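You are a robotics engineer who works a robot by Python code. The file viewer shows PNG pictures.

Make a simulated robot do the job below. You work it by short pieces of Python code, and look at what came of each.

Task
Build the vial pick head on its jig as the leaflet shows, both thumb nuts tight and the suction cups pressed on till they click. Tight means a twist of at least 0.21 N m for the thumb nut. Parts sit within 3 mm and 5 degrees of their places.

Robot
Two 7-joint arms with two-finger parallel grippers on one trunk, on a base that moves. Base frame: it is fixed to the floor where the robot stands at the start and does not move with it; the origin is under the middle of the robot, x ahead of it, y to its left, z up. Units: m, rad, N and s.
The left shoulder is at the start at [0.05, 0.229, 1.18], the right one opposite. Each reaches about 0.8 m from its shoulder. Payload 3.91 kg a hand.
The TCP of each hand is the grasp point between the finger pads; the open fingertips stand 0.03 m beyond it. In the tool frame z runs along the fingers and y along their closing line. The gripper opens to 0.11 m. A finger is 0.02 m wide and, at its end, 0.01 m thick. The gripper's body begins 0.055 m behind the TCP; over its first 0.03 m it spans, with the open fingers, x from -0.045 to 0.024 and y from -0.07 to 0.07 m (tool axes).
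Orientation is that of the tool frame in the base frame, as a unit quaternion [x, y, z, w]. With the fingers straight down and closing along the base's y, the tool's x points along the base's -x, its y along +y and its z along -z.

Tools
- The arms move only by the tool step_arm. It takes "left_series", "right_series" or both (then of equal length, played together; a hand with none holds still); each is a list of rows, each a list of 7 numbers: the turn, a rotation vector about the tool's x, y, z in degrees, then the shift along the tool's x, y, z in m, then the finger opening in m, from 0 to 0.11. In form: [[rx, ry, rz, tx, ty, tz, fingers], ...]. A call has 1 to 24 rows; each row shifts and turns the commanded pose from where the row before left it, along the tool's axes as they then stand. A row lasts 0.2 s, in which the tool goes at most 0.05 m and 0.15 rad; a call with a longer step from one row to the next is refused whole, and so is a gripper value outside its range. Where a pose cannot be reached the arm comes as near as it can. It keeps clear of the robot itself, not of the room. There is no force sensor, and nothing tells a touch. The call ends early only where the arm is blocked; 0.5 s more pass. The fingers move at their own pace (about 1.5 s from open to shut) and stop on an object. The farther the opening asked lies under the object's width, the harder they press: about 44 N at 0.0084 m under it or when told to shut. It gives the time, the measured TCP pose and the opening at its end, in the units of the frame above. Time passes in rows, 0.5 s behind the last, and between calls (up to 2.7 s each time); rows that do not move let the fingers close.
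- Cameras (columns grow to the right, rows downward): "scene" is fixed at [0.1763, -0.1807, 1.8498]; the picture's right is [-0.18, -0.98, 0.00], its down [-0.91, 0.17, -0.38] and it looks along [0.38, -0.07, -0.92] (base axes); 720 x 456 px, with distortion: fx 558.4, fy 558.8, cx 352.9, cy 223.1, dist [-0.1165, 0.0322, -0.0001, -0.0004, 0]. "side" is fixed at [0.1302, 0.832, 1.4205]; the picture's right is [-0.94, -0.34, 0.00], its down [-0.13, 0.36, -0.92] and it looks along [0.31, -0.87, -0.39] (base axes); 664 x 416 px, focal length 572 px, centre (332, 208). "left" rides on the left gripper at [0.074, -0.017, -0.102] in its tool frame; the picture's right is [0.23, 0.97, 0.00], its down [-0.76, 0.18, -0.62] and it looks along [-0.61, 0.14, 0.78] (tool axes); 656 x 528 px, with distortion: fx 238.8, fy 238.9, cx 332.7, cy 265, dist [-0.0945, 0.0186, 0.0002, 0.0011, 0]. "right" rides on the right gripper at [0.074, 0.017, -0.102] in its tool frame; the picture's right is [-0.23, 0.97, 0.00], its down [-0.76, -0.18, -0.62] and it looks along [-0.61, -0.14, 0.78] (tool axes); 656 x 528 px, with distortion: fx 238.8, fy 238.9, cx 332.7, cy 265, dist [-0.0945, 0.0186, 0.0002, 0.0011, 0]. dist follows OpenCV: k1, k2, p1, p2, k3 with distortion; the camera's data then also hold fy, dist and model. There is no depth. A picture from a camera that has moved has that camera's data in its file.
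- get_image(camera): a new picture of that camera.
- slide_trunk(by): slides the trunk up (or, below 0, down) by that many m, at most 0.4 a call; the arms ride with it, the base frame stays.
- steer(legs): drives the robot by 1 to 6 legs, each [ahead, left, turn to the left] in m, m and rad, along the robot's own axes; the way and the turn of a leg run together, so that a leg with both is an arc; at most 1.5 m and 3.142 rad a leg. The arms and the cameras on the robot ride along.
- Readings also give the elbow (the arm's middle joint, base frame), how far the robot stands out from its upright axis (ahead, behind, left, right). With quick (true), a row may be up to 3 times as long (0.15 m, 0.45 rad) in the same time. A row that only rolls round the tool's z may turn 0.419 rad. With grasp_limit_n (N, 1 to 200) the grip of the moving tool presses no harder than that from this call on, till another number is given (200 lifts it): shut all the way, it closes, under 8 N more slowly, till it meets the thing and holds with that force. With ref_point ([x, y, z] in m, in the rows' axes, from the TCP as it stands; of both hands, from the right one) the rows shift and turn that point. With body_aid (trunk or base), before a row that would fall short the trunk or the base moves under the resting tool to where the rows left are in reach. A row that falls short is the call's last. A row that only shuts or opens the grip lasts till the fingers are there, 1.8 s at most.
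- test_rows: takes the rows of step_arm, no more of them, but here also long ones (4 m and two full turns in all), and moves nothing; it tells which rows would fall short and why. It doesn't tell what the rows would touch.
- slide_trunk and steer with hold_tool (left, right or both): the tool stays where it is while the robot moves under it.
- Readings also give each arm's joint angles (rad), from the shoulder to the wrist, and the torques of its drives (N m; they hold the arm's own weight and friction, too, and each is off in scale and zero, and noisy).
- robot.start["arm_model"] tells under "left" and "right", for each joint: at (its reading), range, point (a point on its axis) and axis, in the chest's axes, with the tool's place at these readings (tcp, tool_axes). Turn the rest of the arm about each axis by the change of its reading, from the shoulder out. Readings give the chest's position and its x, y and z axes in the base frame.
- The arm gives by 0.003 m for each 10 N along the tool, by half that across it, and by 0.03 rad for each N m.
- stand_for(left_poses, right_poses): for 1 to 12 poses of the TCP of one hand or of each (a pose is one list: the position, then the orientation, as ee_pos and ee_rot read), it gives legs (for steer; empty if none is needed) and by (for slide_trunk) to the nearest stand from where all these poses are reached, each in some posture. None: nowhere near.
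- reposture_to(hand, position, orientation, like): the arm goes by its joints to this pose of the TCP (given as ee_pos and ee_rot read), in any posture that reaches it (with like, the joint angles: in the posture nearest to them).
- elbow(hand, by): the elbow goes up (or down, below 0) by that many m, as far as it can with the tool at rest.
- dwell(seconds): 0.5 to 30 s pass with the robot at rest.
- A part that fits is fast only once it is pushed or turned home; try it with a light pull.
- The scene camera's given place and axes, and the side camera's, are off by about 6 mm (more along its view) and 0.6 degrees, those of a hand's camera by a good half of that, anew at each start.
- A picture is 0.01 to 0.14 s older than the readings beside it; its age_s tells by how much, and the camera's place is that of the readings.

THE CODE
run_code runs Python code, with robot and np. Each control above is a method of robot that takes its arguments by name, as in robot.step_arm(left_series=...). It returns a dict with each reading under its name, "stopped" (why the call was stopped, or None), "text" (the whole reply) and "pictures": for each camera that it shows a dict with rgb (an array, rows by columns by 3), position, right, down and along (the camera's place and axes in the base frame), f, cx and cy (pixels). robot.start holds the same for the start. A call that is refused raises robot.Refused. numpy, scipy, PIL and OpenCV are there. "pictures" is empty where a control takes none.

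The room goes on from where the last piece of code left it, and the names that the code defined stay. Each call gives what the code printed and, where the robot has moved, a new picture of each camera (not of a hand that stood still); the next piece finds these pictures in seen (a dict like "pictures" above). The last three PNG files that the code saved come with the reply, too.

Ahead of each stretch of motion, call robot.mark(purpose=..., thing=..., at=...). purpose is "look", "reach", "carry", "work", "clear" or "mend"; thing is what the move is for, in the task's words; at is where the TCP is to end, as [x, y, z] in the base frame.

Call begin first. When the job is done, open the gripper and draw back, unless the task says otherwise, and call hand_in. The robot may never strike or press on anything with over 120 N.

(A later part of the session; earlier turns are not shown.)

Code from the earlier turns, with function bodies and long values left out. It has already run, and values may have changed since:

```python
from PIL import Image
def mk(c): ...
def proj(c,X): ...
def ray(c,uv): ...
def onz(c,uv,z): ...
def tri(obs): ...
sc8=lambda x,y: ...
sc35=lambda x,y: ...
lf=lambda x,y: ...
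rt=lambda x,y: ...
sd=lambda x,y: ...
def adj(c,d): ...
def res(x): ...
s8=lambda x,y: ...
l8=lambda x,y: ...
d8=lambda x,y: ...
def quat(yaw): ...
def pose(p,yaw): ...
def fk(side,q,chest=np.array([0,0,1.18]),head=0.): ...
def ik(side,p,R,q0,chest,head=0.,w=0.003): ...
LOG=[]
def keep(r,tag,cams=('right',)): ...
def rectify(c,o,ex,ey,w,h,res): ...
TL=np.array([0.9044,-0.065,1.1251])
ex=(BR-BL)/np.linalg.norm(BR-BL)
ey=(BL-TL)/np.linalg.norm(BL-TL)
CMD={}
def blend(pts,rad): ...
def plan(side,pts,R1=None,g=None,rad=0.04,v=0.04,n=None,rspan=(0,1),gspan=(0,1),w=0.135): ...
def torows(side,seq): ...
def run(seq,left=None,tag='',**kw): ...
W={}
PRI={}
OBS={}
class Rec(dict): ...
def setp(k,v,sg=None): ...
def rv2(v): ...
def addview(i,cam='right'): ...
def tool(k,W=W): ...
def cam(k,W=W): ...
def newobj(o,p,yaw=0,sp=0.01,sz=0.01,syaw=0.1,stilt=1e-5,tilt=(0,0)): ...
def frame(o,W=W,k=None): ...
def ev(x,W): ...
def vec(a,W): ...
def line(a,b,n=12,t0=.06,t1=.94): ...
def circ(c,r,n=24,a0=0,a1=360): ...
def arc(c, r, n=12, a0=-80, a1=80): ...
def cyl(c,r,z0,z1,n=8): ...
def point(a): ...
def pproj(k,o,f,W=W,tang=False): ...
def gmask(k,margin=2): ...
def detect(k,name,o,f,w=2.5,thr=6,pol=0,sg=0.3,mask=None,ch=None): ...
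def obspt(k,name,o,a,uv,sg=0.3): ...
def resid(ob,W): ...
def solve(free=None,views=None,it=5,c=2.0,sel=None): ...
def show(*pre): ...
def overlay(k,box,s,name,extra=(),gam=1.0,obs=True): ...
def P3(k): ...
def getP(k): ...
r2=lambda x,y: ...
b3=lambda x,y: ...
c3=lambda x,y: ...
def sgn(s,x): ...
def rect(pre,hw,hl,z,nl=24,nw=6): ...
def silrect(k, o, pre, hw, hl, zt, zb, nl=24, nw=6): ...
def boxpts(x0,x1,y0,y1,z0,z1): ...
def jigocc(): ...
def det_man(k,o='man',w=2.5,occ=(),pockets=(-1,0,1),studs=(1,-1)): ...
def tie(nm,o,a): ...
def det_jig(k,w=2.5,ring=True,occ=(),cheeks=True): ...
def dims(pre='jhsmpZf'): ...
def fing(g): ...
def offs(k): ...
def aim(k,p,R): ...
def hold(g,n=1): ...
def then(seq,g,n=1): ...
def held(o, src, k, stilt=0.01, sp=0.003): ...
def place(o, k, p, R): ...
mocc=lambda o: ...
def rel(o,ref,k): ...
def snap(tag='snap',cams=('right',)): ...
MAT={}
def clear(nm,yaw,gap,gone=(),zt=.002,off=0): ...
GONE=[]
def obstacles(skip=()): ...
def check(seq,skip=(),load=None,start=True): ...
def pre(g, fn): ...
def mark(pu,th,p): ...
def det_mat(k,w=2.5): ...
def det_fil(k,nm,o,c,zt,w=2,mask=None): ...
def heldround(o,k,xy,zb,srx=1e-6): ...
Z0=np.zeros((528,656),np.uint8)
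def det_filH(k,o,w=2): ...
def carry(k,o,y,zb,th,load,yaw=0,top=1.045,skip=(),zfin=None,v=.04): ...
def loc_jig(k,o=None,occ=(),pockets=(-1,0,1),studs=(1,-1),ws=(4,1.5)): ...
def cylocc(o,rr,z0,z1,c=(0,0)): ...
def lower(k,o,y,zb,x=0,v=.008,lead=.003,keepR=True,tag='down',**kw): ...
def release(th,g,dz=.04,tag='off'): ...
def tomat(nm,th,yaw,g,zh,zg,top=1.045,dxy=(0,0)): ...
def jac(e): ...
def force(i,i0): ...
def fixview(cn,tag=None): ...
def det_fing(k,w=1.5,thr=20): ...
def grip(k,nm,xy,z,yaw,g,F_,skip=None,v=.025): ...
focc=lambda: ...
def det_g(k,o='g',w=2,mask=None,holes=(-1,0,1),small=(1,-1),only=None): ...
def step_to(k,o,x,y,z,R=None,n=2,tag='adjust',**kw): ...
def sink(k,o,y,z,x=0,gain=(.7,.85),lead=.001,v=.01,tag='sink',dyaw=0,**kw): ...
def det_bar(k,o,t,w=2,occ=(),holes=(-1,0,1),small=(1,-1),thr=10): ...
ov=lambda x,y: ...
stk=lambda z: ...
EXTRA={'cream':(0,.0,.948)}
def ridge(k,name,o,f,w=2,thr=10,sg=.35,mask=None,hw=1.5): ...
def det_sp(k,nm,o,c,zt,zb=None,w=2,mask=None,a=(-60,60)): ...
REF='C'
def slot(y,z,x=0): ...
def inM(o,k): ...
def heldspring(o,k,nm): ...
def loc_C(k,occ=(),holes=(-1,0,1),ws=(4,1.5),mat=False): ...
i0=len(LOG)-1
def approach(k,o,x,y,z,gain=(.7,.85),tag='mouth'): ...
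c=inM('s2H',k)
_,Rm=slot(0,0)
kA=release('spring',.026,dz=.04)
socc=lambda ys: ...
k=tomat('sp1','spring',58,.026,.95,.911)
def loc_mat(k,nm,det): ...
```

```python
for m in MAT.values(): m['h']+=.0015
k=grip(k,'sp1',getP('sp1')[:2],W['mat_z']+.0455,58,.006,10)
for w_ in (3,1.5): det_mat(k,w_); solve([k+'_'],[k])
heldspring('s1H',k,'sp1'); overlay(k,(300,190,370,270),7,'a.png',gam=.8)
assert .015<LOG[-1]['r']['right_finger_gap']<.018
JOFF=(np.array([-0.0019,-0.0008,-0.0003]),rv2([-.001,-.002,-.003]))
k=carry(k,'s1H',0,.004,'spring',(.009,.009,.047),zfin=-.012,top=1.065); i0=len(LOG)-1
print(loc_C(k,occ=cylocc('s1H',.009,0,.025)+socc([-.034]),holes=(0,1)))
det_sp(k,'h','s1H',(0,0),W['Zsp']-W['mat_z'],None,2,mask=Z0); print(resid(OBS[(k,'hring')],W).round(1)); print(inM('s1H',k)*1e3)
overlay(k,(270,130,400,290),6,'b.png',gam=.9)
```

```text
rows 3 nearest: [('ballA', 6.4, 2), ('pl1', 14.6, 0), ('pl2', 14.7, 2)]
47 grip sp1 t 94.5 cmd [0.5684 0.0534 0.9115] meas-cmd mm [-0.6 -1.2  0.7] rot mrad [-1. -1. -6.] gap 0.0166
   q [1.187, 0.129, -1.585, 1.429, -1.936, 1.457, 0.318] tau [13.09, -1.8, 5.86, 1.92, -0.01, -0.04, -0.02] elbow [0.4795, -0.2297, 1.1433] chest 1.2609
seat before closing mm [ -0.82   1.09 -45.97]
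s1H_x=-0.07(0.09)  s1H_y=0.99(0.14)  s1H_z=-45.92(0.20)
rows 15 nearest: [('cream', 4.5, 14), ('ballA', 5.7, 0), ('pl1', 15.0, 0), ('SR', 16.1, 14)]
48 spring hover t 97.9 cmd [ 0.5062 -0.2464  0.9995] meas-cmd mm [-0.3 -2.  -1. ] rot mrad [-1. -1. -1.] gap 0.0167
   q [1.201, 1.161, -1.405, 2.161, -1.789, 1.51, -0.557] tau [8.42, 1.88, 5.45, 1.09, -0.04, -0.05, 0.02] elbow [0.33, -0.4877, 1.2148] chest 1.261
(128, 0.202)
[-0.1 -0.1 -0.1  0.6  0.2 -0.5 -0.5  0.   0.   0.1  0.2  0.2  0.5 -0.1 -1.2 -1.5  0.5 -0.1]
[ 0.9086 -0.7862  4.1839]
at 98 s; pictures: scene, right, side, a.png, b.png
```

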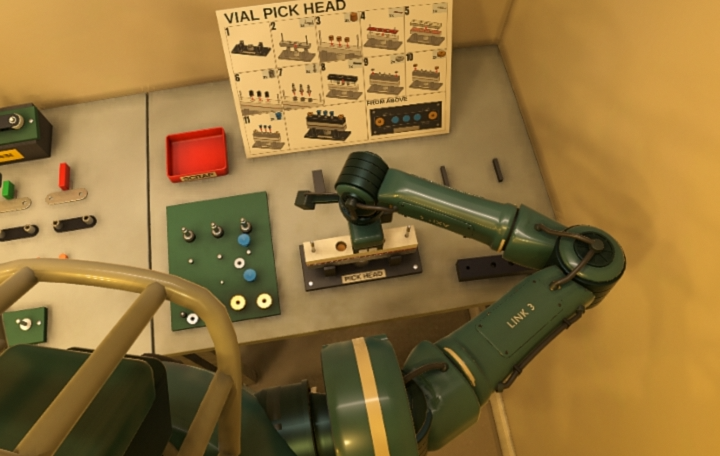

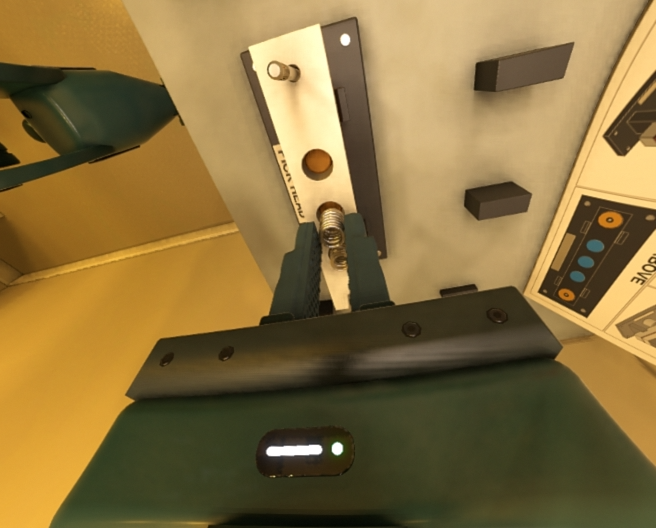

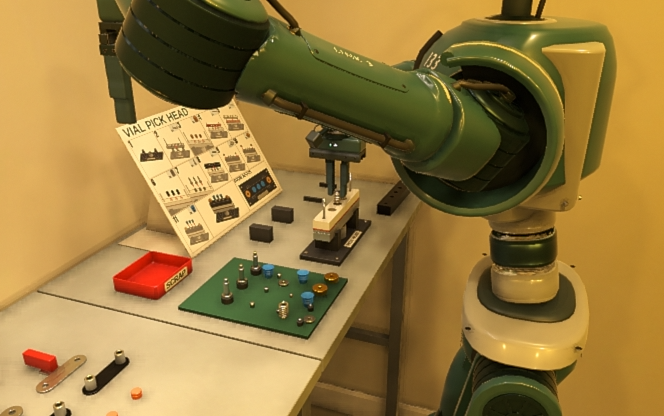

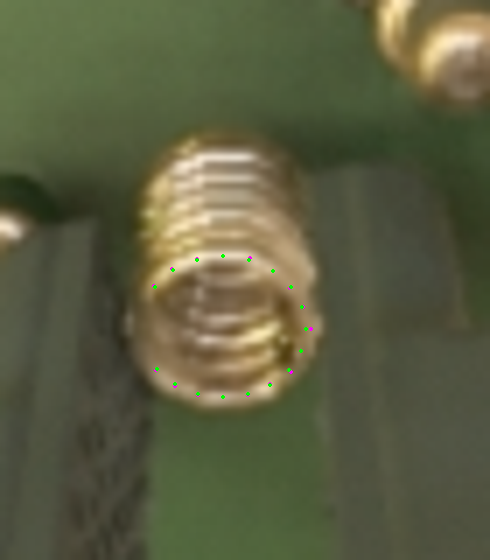

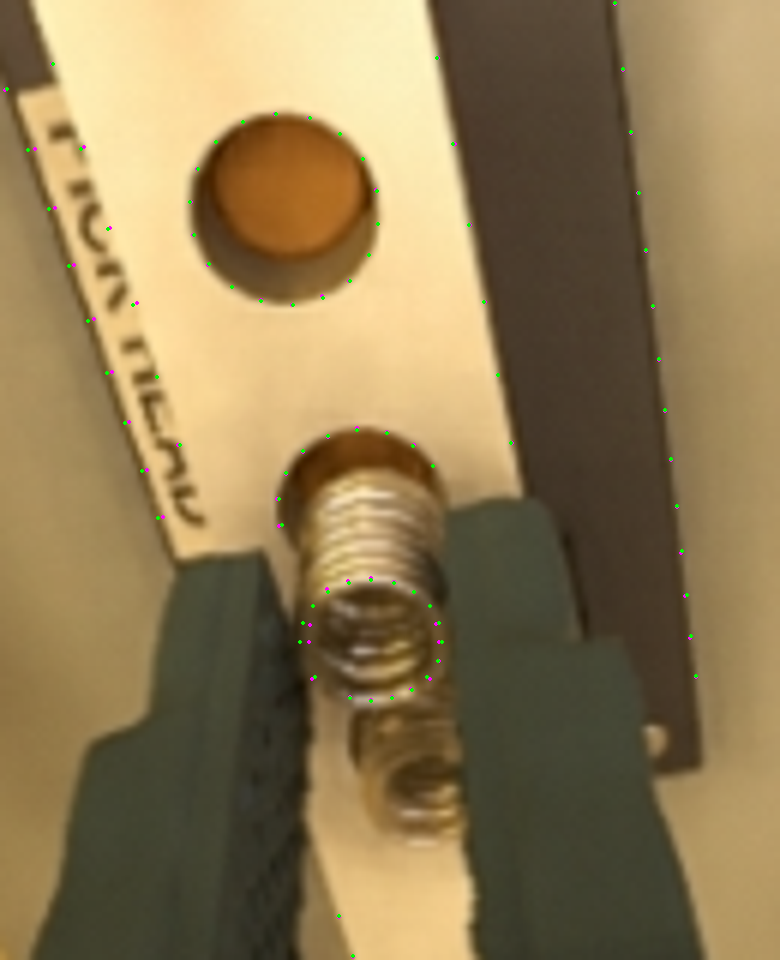

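```python
k=sink(k,'s1H',0.0001,-.0118,gain=(.7,.7),lead=.001,v=.007); print(loc_C(k,occ=cylocc('s1H',.009,0,.025)+socc([-.034]),holes=(1,))); c=inM('s1H',k); print(c*1e3); force(len(LOG)-1,i0)
det_sp(k,'h','s1H',(0,0),W['Zsp']-W['mat_z'],None,2,mask=Z0); print(resid(OBS[(k,'hring')],W).round(1)); overlay(k,(285,160,385,290),6,'a.png',gam=.9)
```

```text
shift mm [ -0.6    0.63 -15.99]
49 sink t 99.2 cmd [ 0.5056 -0.2458  0.9835] meas-cmd mm [-1.3 -1.6  0.3] rot mrad [-1. -1. -1.] gap 0.0167
   q [1.169, 1.152, -1.422, 2.15, -1.827, 1.478, -0.553] tau [8.42, 2.14, 5.53, 1.27, 0.0, -0.03, -0.04] elbow [0.3255, -0.4861, 1.2096] chest 1.261
(117, 0.203)
[  0.0045   0.6222 -11.267 ]
force on tool N [ 0.3  0.  -0.5] rest [-0.07  0.24  0.02  0.09 -0.   -0.01 -0.06] dtau7 -0.06
[-0.1 -0.1  0.   0.1  0.2 -0.4 -0.6  0.   0.   0.2  0.2  0.2  0.4  0.  -1.1 -1.4  0.2  0.   0. ]
at 99 s; pictures: scene, right, side, a.png
```

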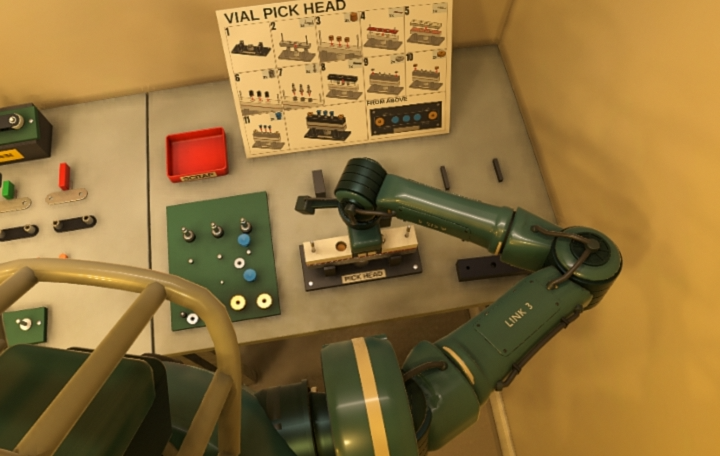

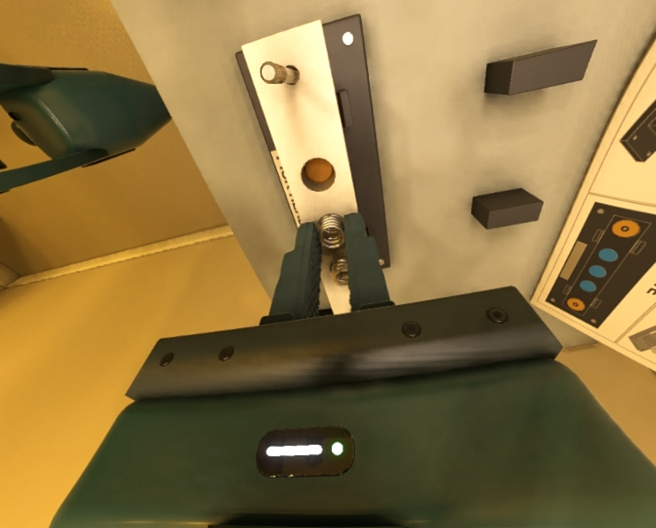

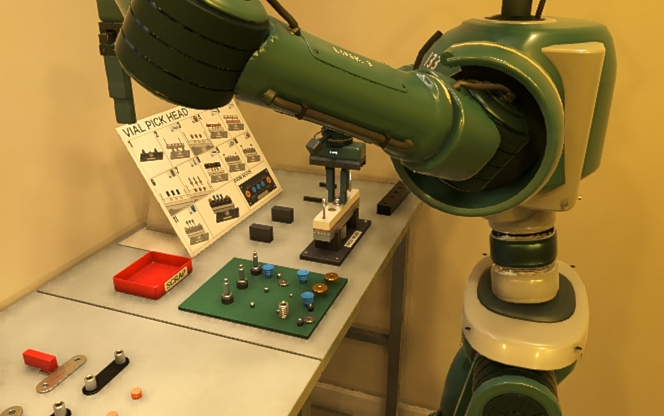

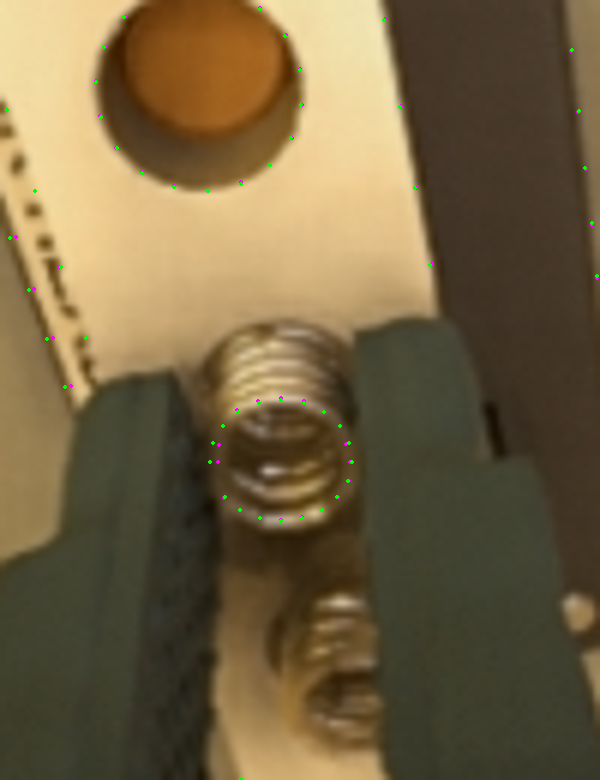

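```python
kA=release('spring',.026,dz=.04)
EXTRA['SM']=(0,.009,.963)
print(loc_C(kA,occ=socc([-.034,0]),holes=(1,)))
for w_ in (2.5,1.2):
    for n_ in ('SR','SM'): det_sp(kA,n_,'C',(n_+'_x',n_+'_y'),'SRz',None,w_)
    solve(['SR_','SM_','SRz'],sel=lambda kk:kk[1][0]=='S')
show('SR_','SM_','SRz'); overlay(kA,(285,150,385,270),6,'a.png',gam=.9)
k=tomat('sp3','spring',100,.026,.945,.911); print(LOG[-1]['r']['right_elbow'])
ok=loc_mat(k,'sp3',lambda k,w:det_sp(k,'sp3','world',P3('sp3'),'Zsp',None,w)); overlay(k,(230,110,430,290),5,'b.png',gam=.8)
```

```text
50 off spring t 100.5 cmd [ 0.5056 -0.2458  1.0235] meas-cmd mm [-0.4  0.  -0.6] rot mrad [-1. -1. -1.] gap 0.0257
   q [1.237, 1.166, -1.361, 2.183, -1.735, 1.566, -0.546] tau [9.0, 2.45, 5.79, 1.02, 0.05, 0.02, -0.03] elbow [0.3265, -0.4878, 1.218] chest 1.2609
(144, 0.235)
SR_x=0.24(0.08)  SR_y=-33.41(0.27)
SM_x=0.00(0.11)  SM_y=0.37(0.24)
SRz=11.92(0.51)
rows 12 nearest: [('stud1', 17.7, 3), ('sp3', 23.0, 11), ('SM', 32.5, 0), ('pl1', 89.5, 11)]
51 over sp3 t 103.2 cmd [0.4918 0.0741 0.945 ] meas-cmd mm [-1.  -2.4 -0.1] rot mrad [-3. -0. -6.] gap 0.0257
   q [1.208, 0.12, -1.6, 1.71, -1.937, 1.552, -0.138] tau [11.7, -1.49, 6.08, 2.26, -0.07, -0.13, -0.05] elbow [0.4828, -0.2284, 1.146] chest 1.2601
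[0.4828, -0.2284, 1.146]
sp3 points 20 rms px 0.12
at 103 s; pictures: scene, right, side, a.png, b.png
```

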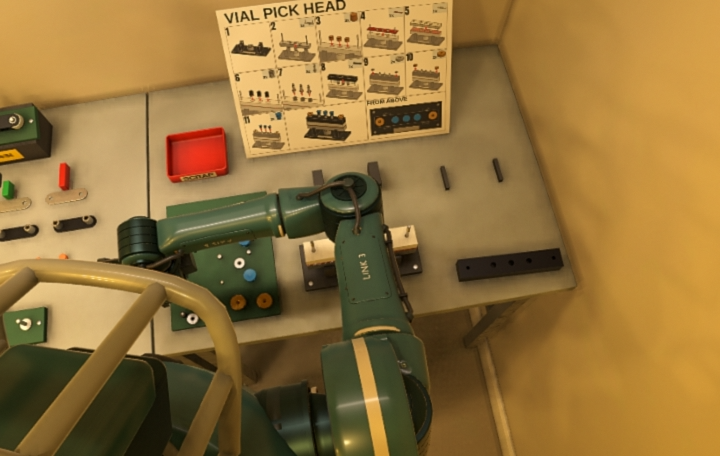

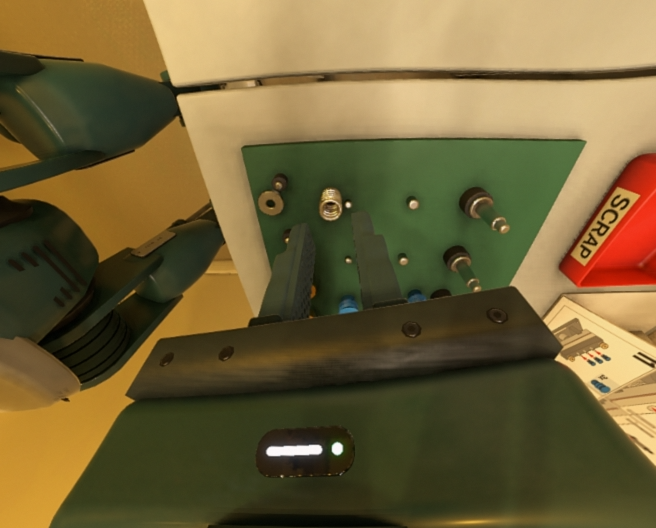

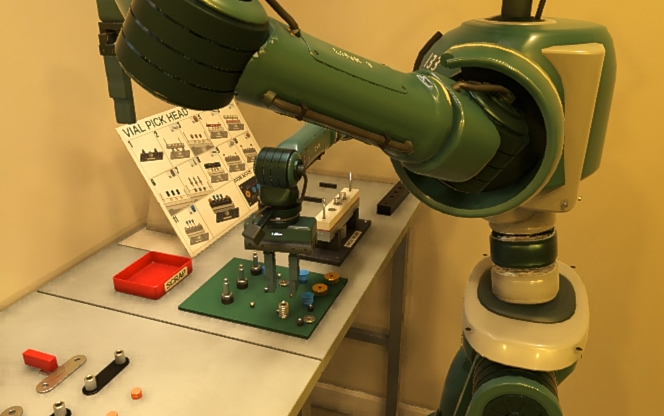

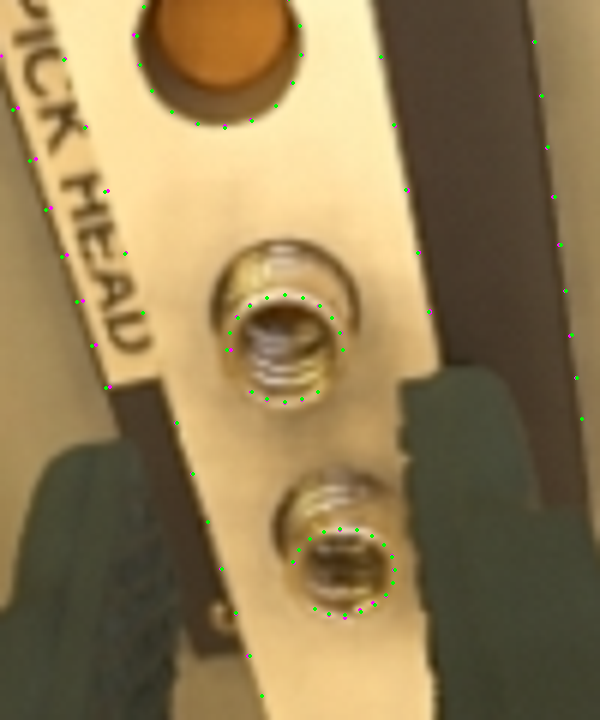

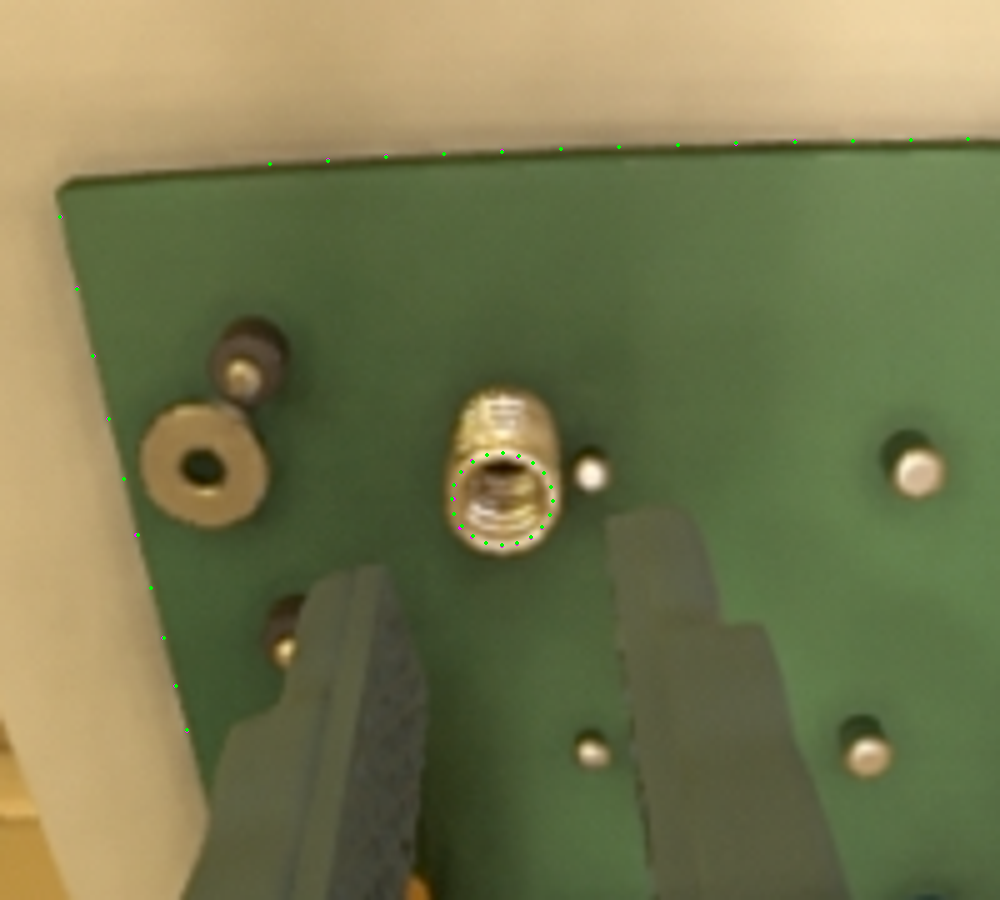

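```python
k=grip(k,'sp3',getP('sp3')[:2],W['mat_z']+.0455,100,.006,10)
for w_ in (3,1.5): det_mat(k,w_); solve([k+'_'],[k])
heldspring('s3H',k,'sp3'); overlay(k,(300,190,370,270),7,'a.png',gam=.8)
assert .015<LOG[-1]['r']['right_finger_gap']<.018
JOFF=(np.array([-0.0015,-0.0006,-0.0003]),rv2([-.001,-.002,-.002]))
k=carry(k,'s3H',W['pY'],.004,'spring',(.009,.009,.047),zfin=-.012,top=1.07); i0=len(LOG)-1
print(loc_C(k,occ=cylocc('s3H',.009,0,.025)+socc([-.034,0]),holes=(1,)))
det_sp(k,'h','s3H',(0,0),W['Zsp']-W['mat_z'],None,2,mask=Z0); print(resid(OBS[(k,'hring')],W).round(1)); print(inM('s3H',k)*1e3)
overlay(k,(240,60,400,290),5,'b.png',gam=.9)
```

```text
rows 3 nearest: [('ballD', 7.1, 2), ('pinA', 8.1, 2), ('cup3', 23.4, 1), ('pl1', 58.2, 2)]
52 grip sp3 t 105.1 cmd [0.4906 0.0769 0.9123] meas-cmd mm [ 0.4 -0.8  1.3] rot mrad [ 4. -3. -7.] gap 0.0169
   q [1.159, 0.103, -1.648, 1.656, -1.993, 1.487, -0.154] tau [11.55, -2.0, 5.78, 2.43, -0.03, -0.06, 0.0] elbow [0.4748, -0.2214, 1.131] chest 1.2601
seat before closing mm [  0.14  -2.76 -45.53]
s3H_x=-0.18(0.09)  s3H_y=-2.81(0.15)  s3H_z=-45.47(0.20)
rows 14 nearest: [('ballD', 0.0, 0), ('SM', 19.3, 13), ('stud1', 27.7, 11), ('cup3', 27.8, 0)]
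NOT RUN
Traceback (most recent call last):
  File "code58", line 8, in <module>
    print(loc_C(k,occ=cylocc('s3H',.009,0,.025)+socc([-.034,0]),holes=(1,)))
          ~~~~~^^^^^^^^^^^^^^^^^^^^^^^^^^^^^^^^^^^^^^^^^^^^^^^^^^^^^^^^^^^^
  File "code52", line 15, in loc_C
    det_jig(k,w_,ring=False,occ=stk(.021)+list(occ)); det_bar(k,'C','c',w_,occ=occ,small=(),holes=holes)
    ~~~~~~~^^^^^^^^^^^^^^^^^^^^^^^^^^^^^^^^^^^^^^^^^
  File "code13", line 3, in det_jig
    n=0; VIEW[k]['occ']=list(occ); m0=gmask(k); VIEW[k]['occ']=list(occ)+jigocc(); m1=gmask(k); VIEW[k]['occ']=[]
         ~~~~^^^
KeyError: None
at 105 s; pictures: scene, right, side, a.png
```

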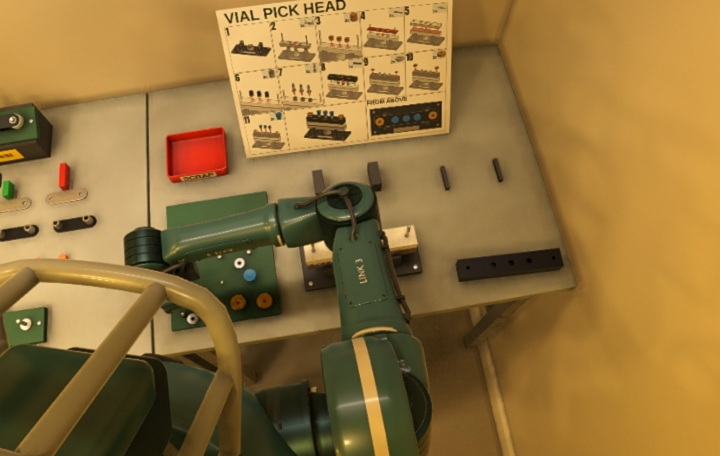

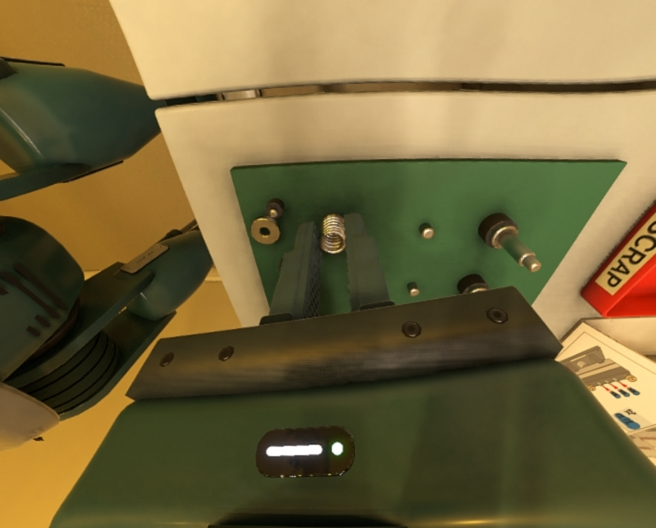

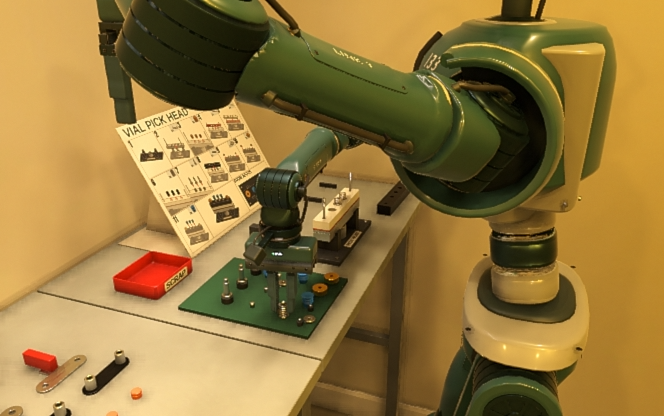

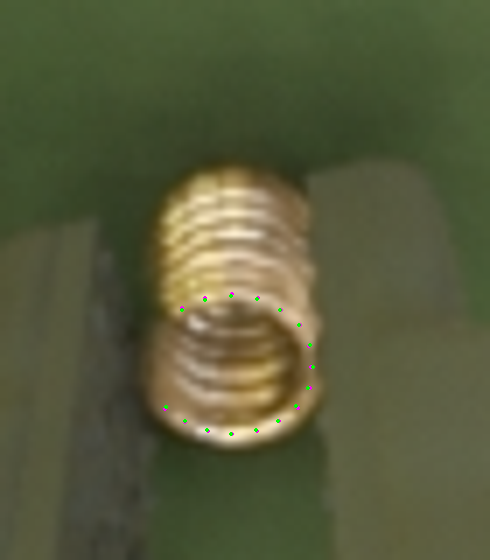

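```python
k=f'right{len(LOG)-1}'
k=carry(k,'s3H',W['pY'],.004,'spring',(.009,.009,.047),zfin=-.012,top=1.07,skip=['ballD']); i0=len(LOG)-1
print(loc_C(k,occ=cylocc('s3H',.009,0,.025)+socc([-.034,0]),holes=(1,)))
det_sp(k,'h','s3H',(0,0),W['Zsp']-W['mat_z'],None,2,mask=Z0); print(resid(OBS[(k,'hring')],W).round(1)); print(inM('s3H',k)*1e3)
overlay(k,(240,60,400,290),5,'b.png',gam=.9)
```

```text
rows 14 nearest: [('pinA', 16.3, 0), ('SM', 19.3, 13), ('stud1', 27.7, 11), ('cup3', 27.8, 0)]
53 spring hover t 108.4 cmd [ 0.5065 -0.2091  0.999 ] meas-cmd mm [-3.6 -0.2  2. ] rot mrad [-4. -3.  1.] gap 0.0168
   q [1.171, 1.049, -1.368, 2.18, -1.813, 1.559, -0.443] tau [9.12, 2.37, 5.53, 1.21, -0.03, -0.1, -0.06] elbow [0.3532, -0.4694, 1.1976] chest 1.2601
(101, 0.176)
[-0.2  0.   0.   0.   0.2 -0.4 -0.4  0.   0.2  0.1  0.4  0.4  0.2 -1.2 -1.4 -1.2 -0.5  1.7 -0.1]
[-1.9317 34.6821  4.6161]
at 108 s; pictures: scene, right, side, b.png
```

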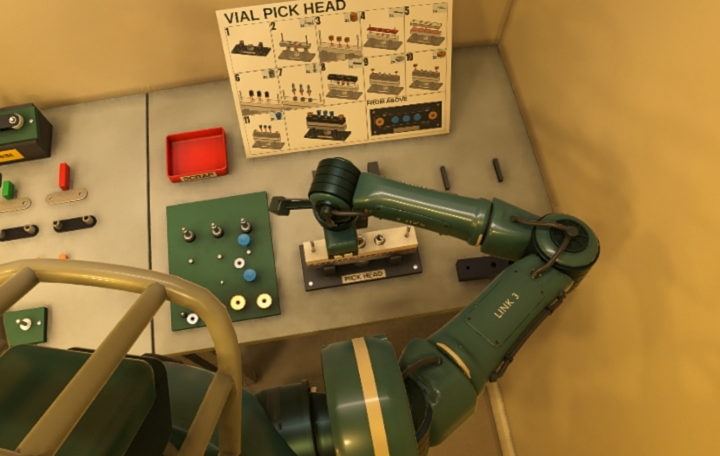

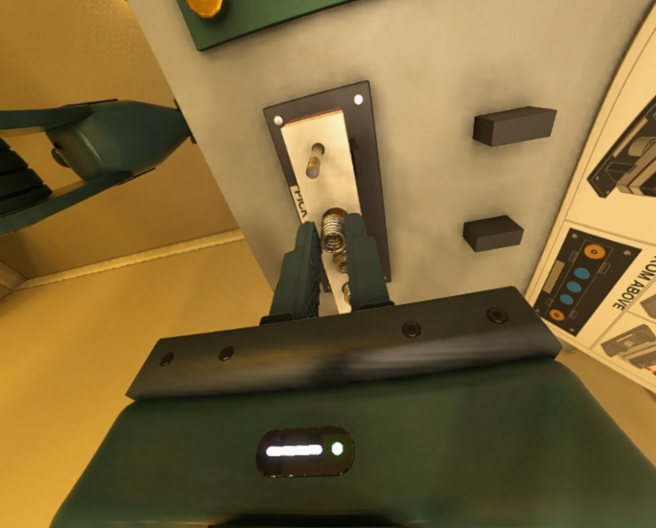

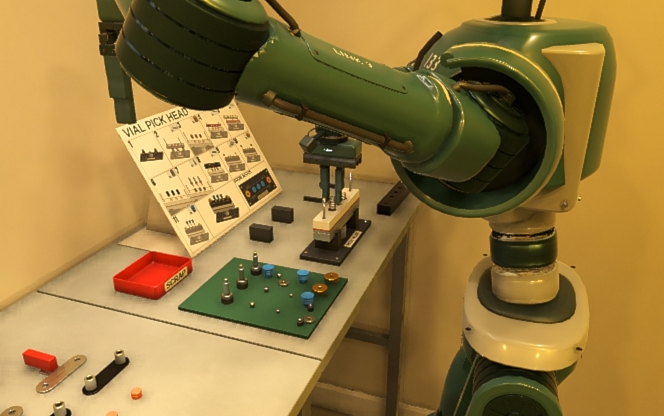

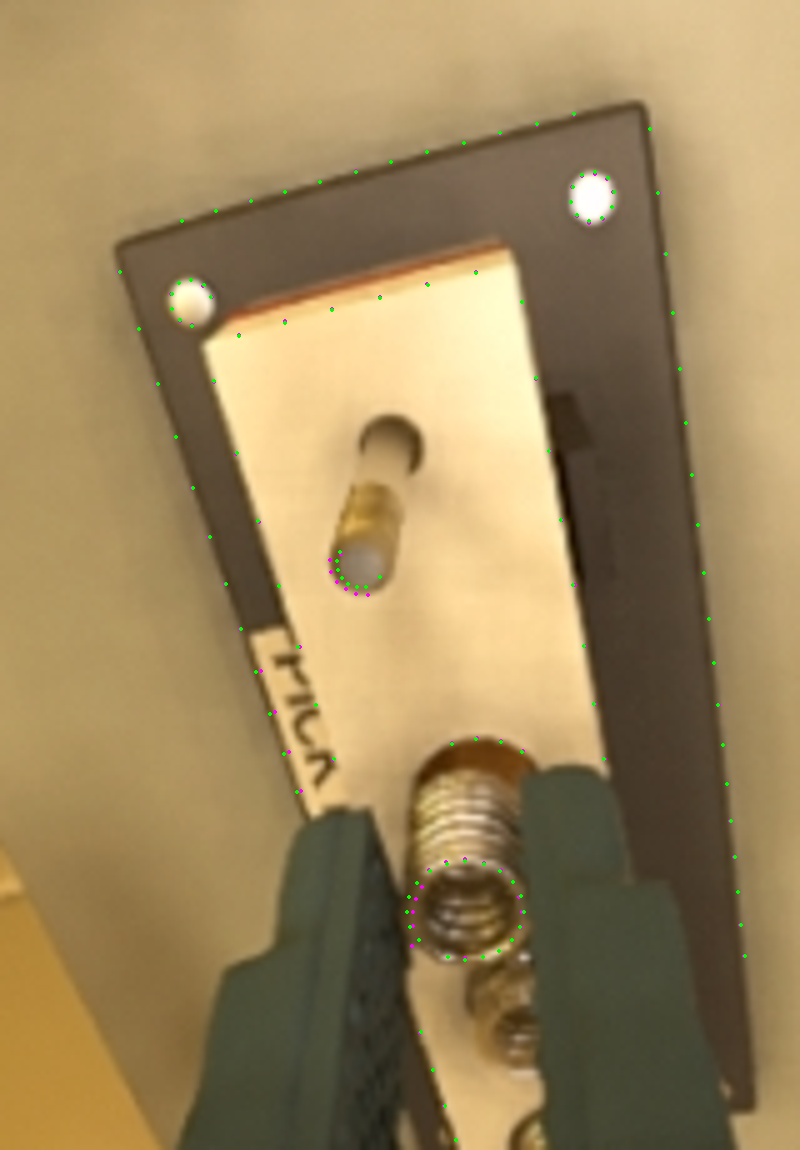

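```python
occ3=cylocc('s3H',.009,0,.025)+socc([-.034,0])
k=approach(k,'s3H',0,W['pY'],.0015,gain=(.75,.8)); print(loc_C(k,occ=occ3,holes=(1,))); c=inM('s3H',k); print(c*1e3)
if np.hypot(c[0],c[1]-W['pY'])<.001:
    k=sink(k,'s3H',W['pY'],-.0118,gain=(.6,.6),lead=.0005,v=.007); print(loc_C(k,occ=occ3,holes=())); print(inM('s3H',k)*1e3); force(len(LOG)-1,i0)
det_sp(k,'h','s3H',(0,0),W['Zsp']-W['mat_z'],None,2,mask=Z0); overlay(k,(285,170,385,290),6,'a.png',gam=.9)
```

```text
shift mm [ 1.44 -0.48 -3.12]
54 mouth t 109.1 cmd [ 0.5079 -0.2096  0.9959] meas-cmd mm [-2.  -1.  -1.6] rot mrad [-4. -3.  1.] gap 0.0168
   q [1.164, 1.049, -1.372, 2.168, -1.822, 1.55, -0.454] tau [8.82, 2.58, 5.4, 1.32, -0.03, -0.1, -0.05] elbow [0.3529, -0.4704, 1.1947] chest 1.2601
(98, 0.113)
[ 0.3337 32.8861  0.536 ]
at 109 s; pictures: scene, right, side, a.png
```

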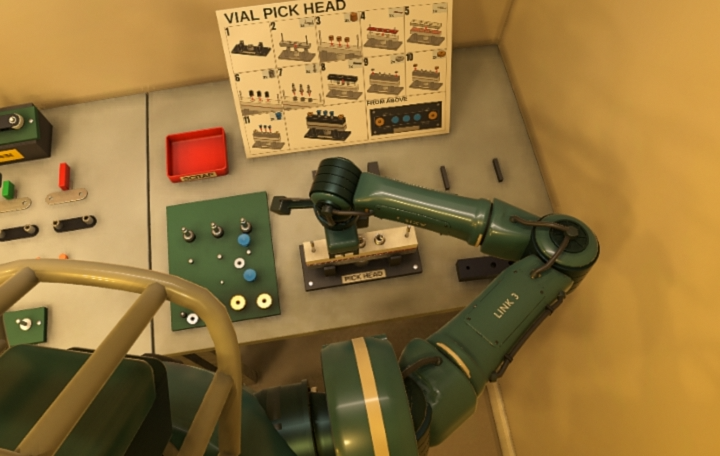

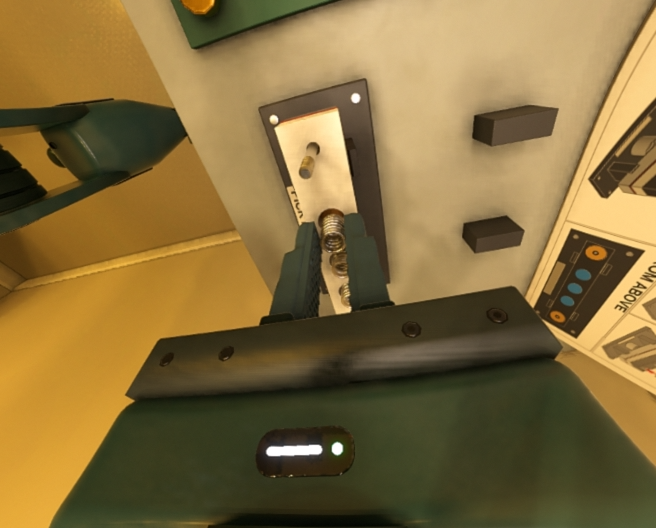

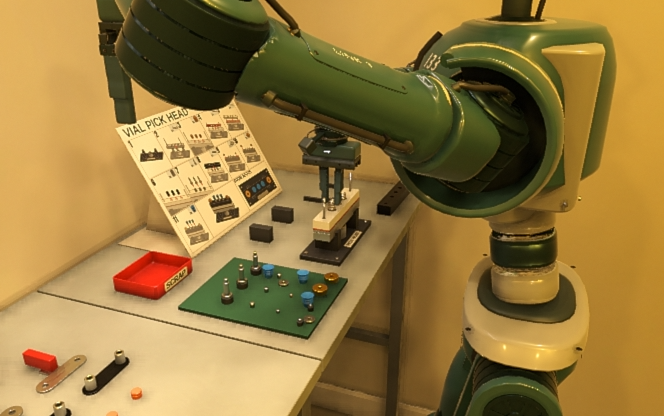

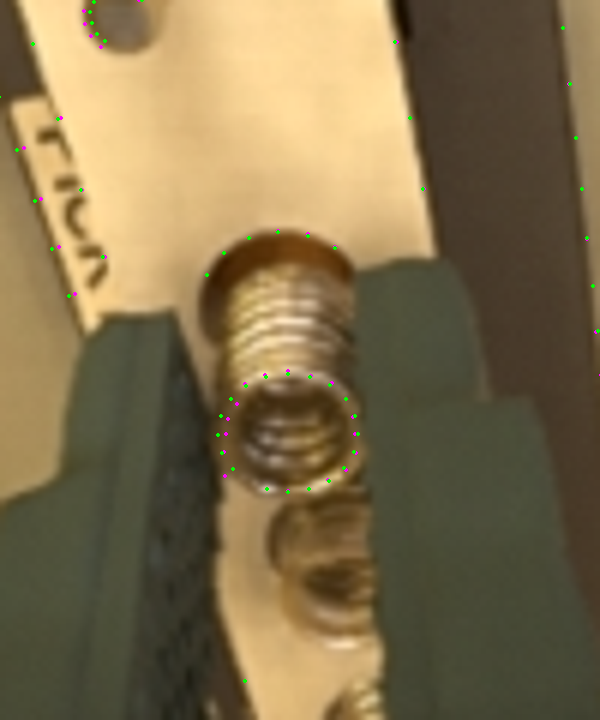

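```python
k=sink(k,'s3H',W['pY'],-.0118,gain=(.5,.65),lead=0,v=.006); print(loc_C(k,occ=occ3,holes=())); print(inM('s3H',k)*1e3); force(len(LOG)-1,i0)
det_sp(k,'h','s3H',(0,0),W['Zsp']-W['mat_z'],None,2,mask=Z0); overlay(k,(285,170,385,290),6,'a.png',gam=.9)
# plunger shape from the earlier close pictures
for n_ in ('pl1','pl2','pl3'): print(getP(n_)[:2],W['Zpl'])
lv=[(0,.0105),(.012,.0105),(.015,.0085),(.038,.005),(.046,.003)]
ex_=[('world',circ((*getP('pl1')[:2],W['mat_z']+z),r_,20)) for z,r_ in lv]
overlay('right52',(470,200,555,285),12,'b.png',ex_,gam=.7,obs=False)
c_=cam('right3'); Image.fromarray(rectify(c_,TL+ey*.145+ex*.095,ex,ey,.085,.065,.00008)).save('c.png')
```

```text
shift mm [ -0.13   0.79 -12.34]
55 sink t 110.4 cmd [ 0.5078 -0.2088  0.9836] meas-cmd mm [-2.4 -1.5  0.8] rot mrad [-4. -3. -0.] gap 0.0168
   q [1.141, 1.042, -1.384, 2.154, -1.852, 1.527, -0.456] tau [8.97, 1.73, 5.53, 1.13, -0.08, -0.1, -0.05] elbow [0.353, -0.4686, 1.1909] chest 1.2601
(94, 0.218)
[  0.8649  33.855  -11.274 ]
force on tool N [-0.2 -0.   0.4] rest [-0.08 -0.62  0.06  0.   -0.01  0.03  0.01] dtau7 0.01
[0.6036 0.0674] 0.9127822620970465
[0.6033 0.0121] 0.9127822620970465
[ 0.6021 -0.0434] 0.9127822620970465
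at 110 s; pictures: scene, right, side, a.png, b.png, c.png
```

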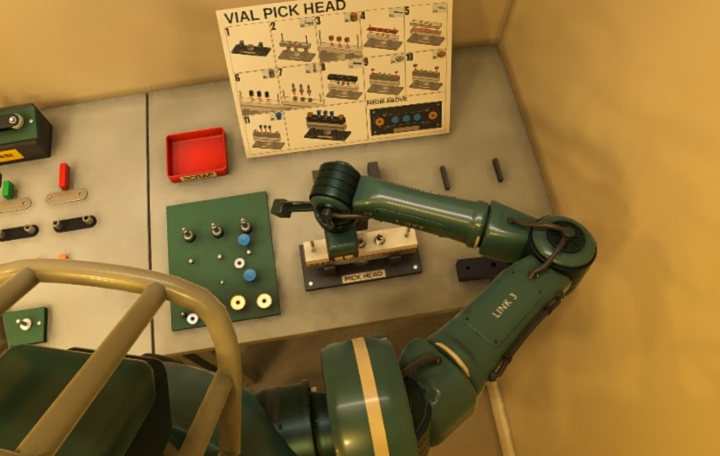

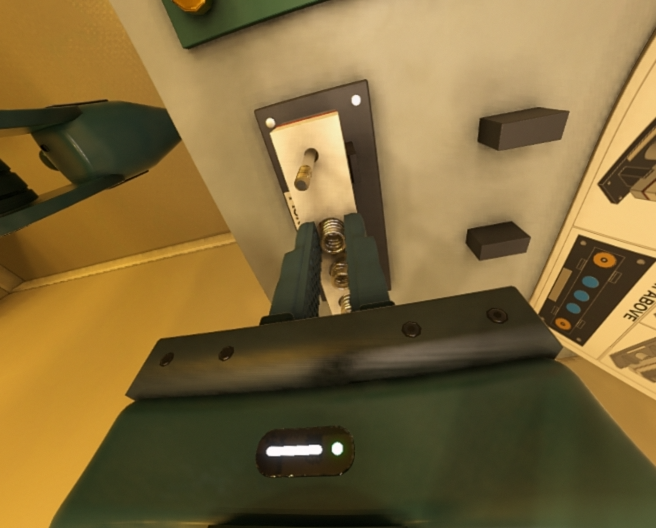

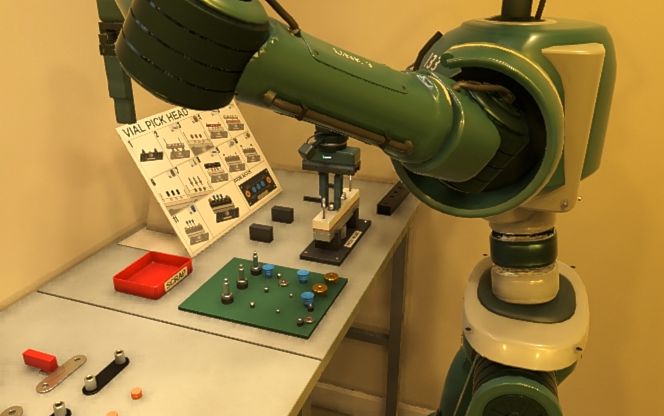

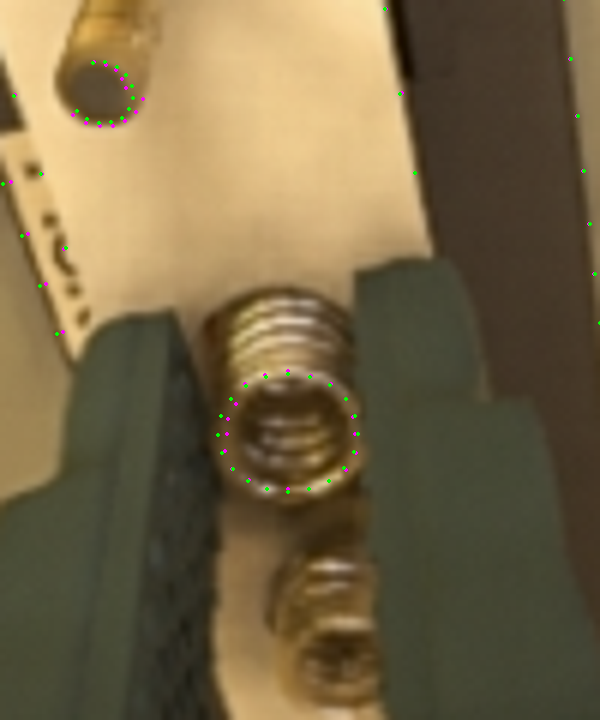

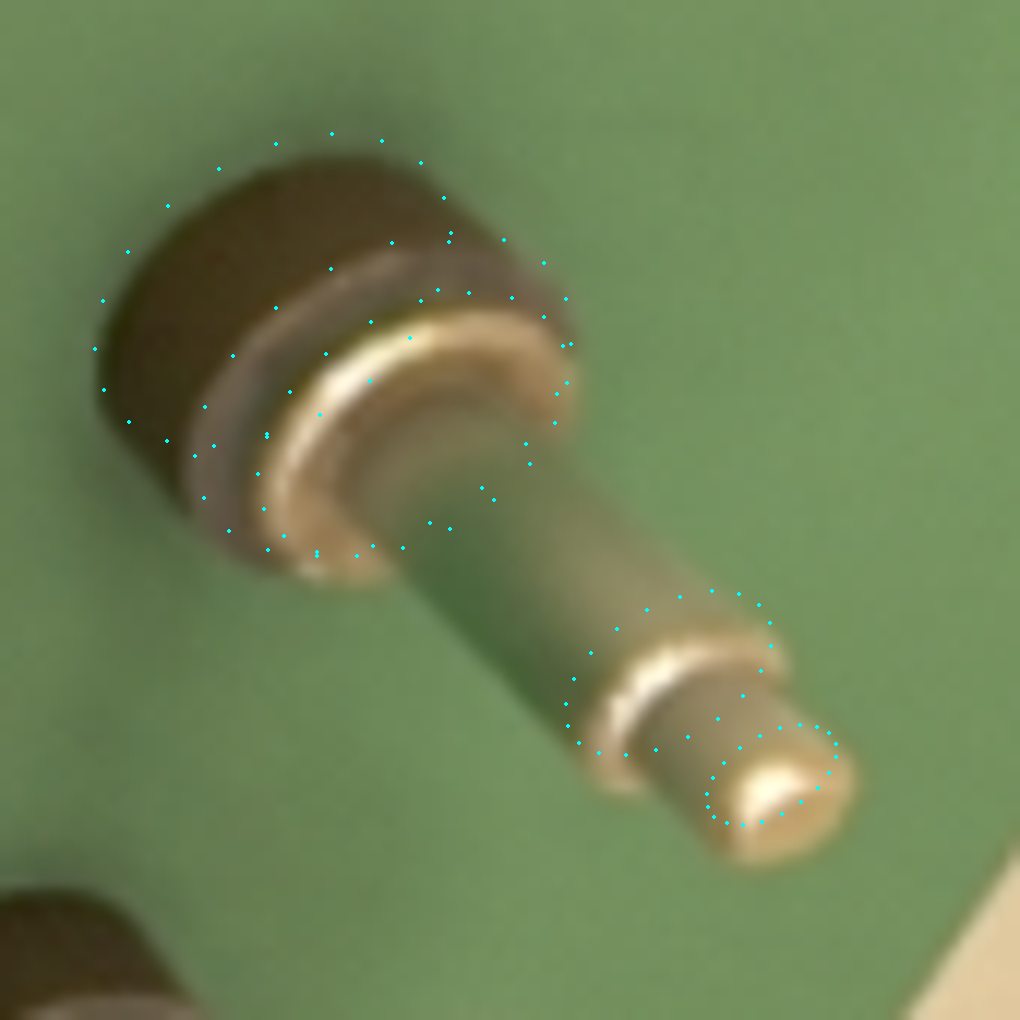

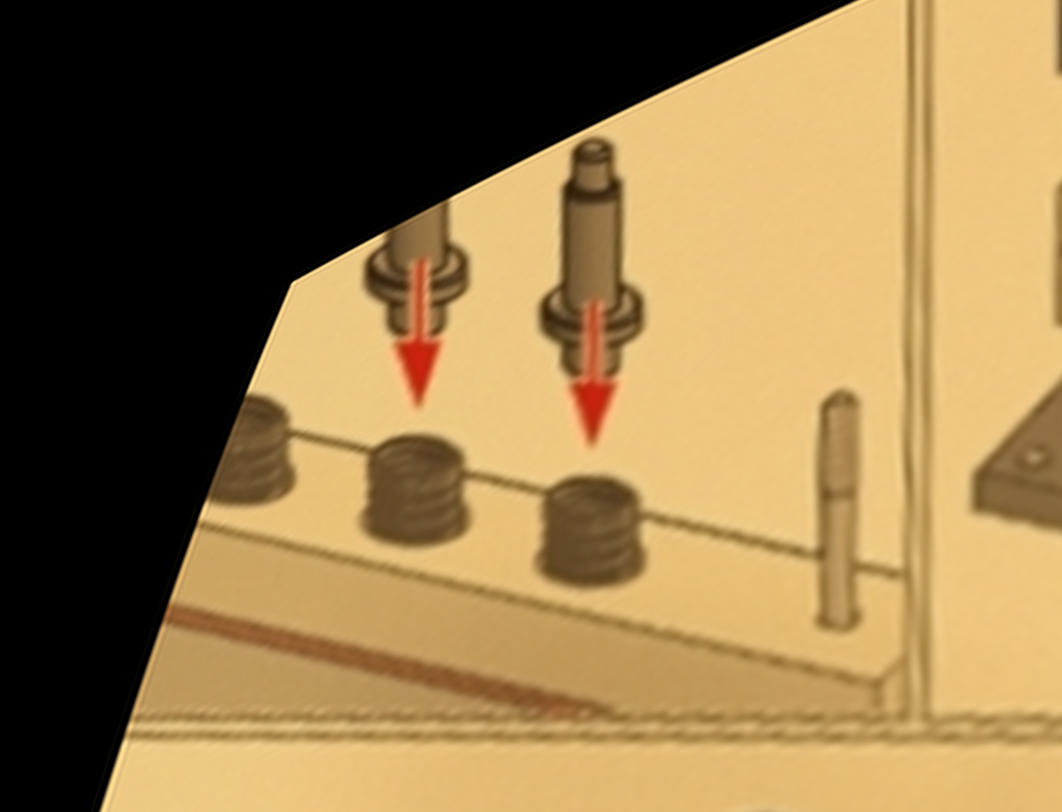

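```python
kA=release('spring',.026,dz=.045)
EXTRA['SL']=(0.034,.009,.963)
print(loc_C(kA,occ=socc([-.034,0,.034]),holes=()))
for w_ in (2.5,1.2):
    for n_ in ('SR','SM','SL'): det_sp(kA,n_,'C',(n_+'_x',n_+'_y'),'SRz',None,w_)
    solve(['SR_','SM_','SL_','SRz'],sel=lambda kk:kk[1][0]=='S')
show('SR_','SM_','SL_','SRz'); overlay(kA,(285,160,385,300),6,'a.png',gam=.9)
for k_,v in dict(uR=.0105,uH=.012,kR=.0085,kZ=.016,tR=.005,tZ=.040,nR=.0032,nZ=.0475).items(): setp(k_,v,.002)
def det_pl(k,nm,o,c,z0,w=2,mask=None,stand=True,tip=True):
    m=gmask(k,1) if mask is None else mask; n=0; Z=lambda z:(c[0],c[1],f'{z0}+{z}')
    if stand: n+=detect(k,nm+'st',o,arc(Z(0),'uR',12,-70,70),w,mask=m,thr=12,pol=-1)
    n+=detect(k,nm+'col',o,arc(Z('kZ'),'kR',14,-95,95),w,mask=m,thr=15,pol=1,ch=(1,0,0))
    if tip: n+=detect(k,nm+'tip',o,arc(Z('nZ-.001'),'nR',9,105,255),w,mask=m,thr=15,pol=1,ch=(1,-.3,0))
    return n
for kk in list(OBS):
    if kk[1] in('pl1','pl2','pl3'): OBS[kk]['sg']=1.0
for w_ in (3,2,1.2):
    for kk,ns in (('right39',('pl1','pl2')),('right40',('pl1','pl2')),('right46',('pl1','pl2','pl3')),('right52',('pl1',)),('right51',('pl1',)),('right47',('pl1','pl2','pl3'))):
        for n_ in ns: det_pl(kk,n_,'world',P3(n_),'mat_z',w_)
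    q=solve(['Ppl1_','Ppl2_','Ppl3_','uR','kR','kZ','nR','nZ','Zpl'],sel=lambda kk:kk[1][:2]=='pl')
print(q); show('Ppl1_','Ppl2_','Ppl3_','uR','kR','kZ','nR','nZ'); overlay('right47',(320,130,490,310),7,'b.png',gam=.8)
for nm in MAT: MAT[nm]['p']=getP(nm)[:2]
for nm in ('pl1','pl2','pl3'): print(nm,[(y,)+tuple(map(str,clear(nm,y,.02,GONE,zt=.022))) for y in (20,30,40,50,70,90,110,130,140,150)])
MOFF=np.array([-.0008,-.0008,0.0003])
k=tomat('pl2','plunger',89,.020,.955,.918)
ok=loc_mat(k,'pl2',lambda k,w:det_pl(k,'pl2','world',P3('pl2'),'mat_z',w)); overlay(k,(260,110,410,290),6,'c.png',gam=.8)
```

```text
56 off spring t 111.7 cmd [ 0.5078 -0.2088  1.0286] meas-cmd mm [-0.2 -1.   1.2] rot mrad [-2. -5. -9.] gap 0.0256
   q [1.239, 1.051, -1.342, 2.183, -1.738, 1.609, -0.435] tau [9.36, 1.21, 5.36, 0.66, -0.03, -0.02, -0.08] elbow [0.3575, -0.4716, 1.2118] chest 1.2609
(104, 0.185)
SR_x=0.20(0.08)  SR_y=-33.59(0.19)
SM_x=-0.03(0.09)  SM_y=0.28(0.18)
SL_x=0.71(0.11)  SL_y=33.53(0.17)
SRz=11.59(0.31)
(392, 0.385)
Ppl1_x=604.06(0.02)  Ppl1_y=66.62(0.03)  Ppl1_z=914.08(2.10)
Ppl2_x=602.95(0.03)  Ppl2_y=11.54(0.04)  Ppl2_z=913.90(2.10)
Ppl3_x=601.87(0.06)  Ppl3_y=-44.00(0.08)  Ppl3_z=913.20(2.07)
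uR=10.48(0.03)
kR=8.29(0.03)
kZ=15.24(0.08)
nR=3.03(0.05)
nZ=48.52(0.09)
pl1 [(20, '9', ''), (30, '9', ''), (40, '9', ''), (50, '9', ''), (70, '9', ''), (90, '9', ''), (110, '9', ''), (130, '9', ''), (140, '9', ''), (150, '9', '')]
pl2 [(20, '9', ''), (30, '9', ''), (40, '9', ''), (50, '9', ''), (70, '9', ''), (90, '9', ''), (110, '9', ''), (130, '9', ''), (140, '9', ''), (150, '9', '')]
pl3 [(20, '3.6', 'cup1'), (30, '0.5', 'cup1'), (40, '-2.9', 'cup1'), (50, '-5.0', 'cup1'), (70, '-3.1', 'cup1'), (90, '-3.2', 'cup1'), (110, '-4.9', 'cup1'), (130, '0.9', 'cup1'), (140, '3.9', 'cup1'), (150, '6.1', 'cup1')]
rows 10 nearest: [('pl2', 12.9, 9), ('stud1', 16.9, 2), ('pl3', 76.4, 6), ('pl1', 122.0, 9)]
57 over pl2 t 114.6 cmd [0.6037 0.0123 0.9547] meas-cmd mm [ 0.3 -1.7  0.9] rot mrad [-0. -3. -5.] gap 0.0213
   q [1.229, 0.234, -1.478, 1.459, -1.904, 1.545, -0.332] tau [13.53, -1.69, 5.92, 1.47, -0.03, -0.11, -0.05] elbow [0.4807, -0.2634, 1.16] chest 1.261
pl2 points 31 rms px 0.23
at 115 s; pictures: scene, right, side, a.png, b.png, c.png
```

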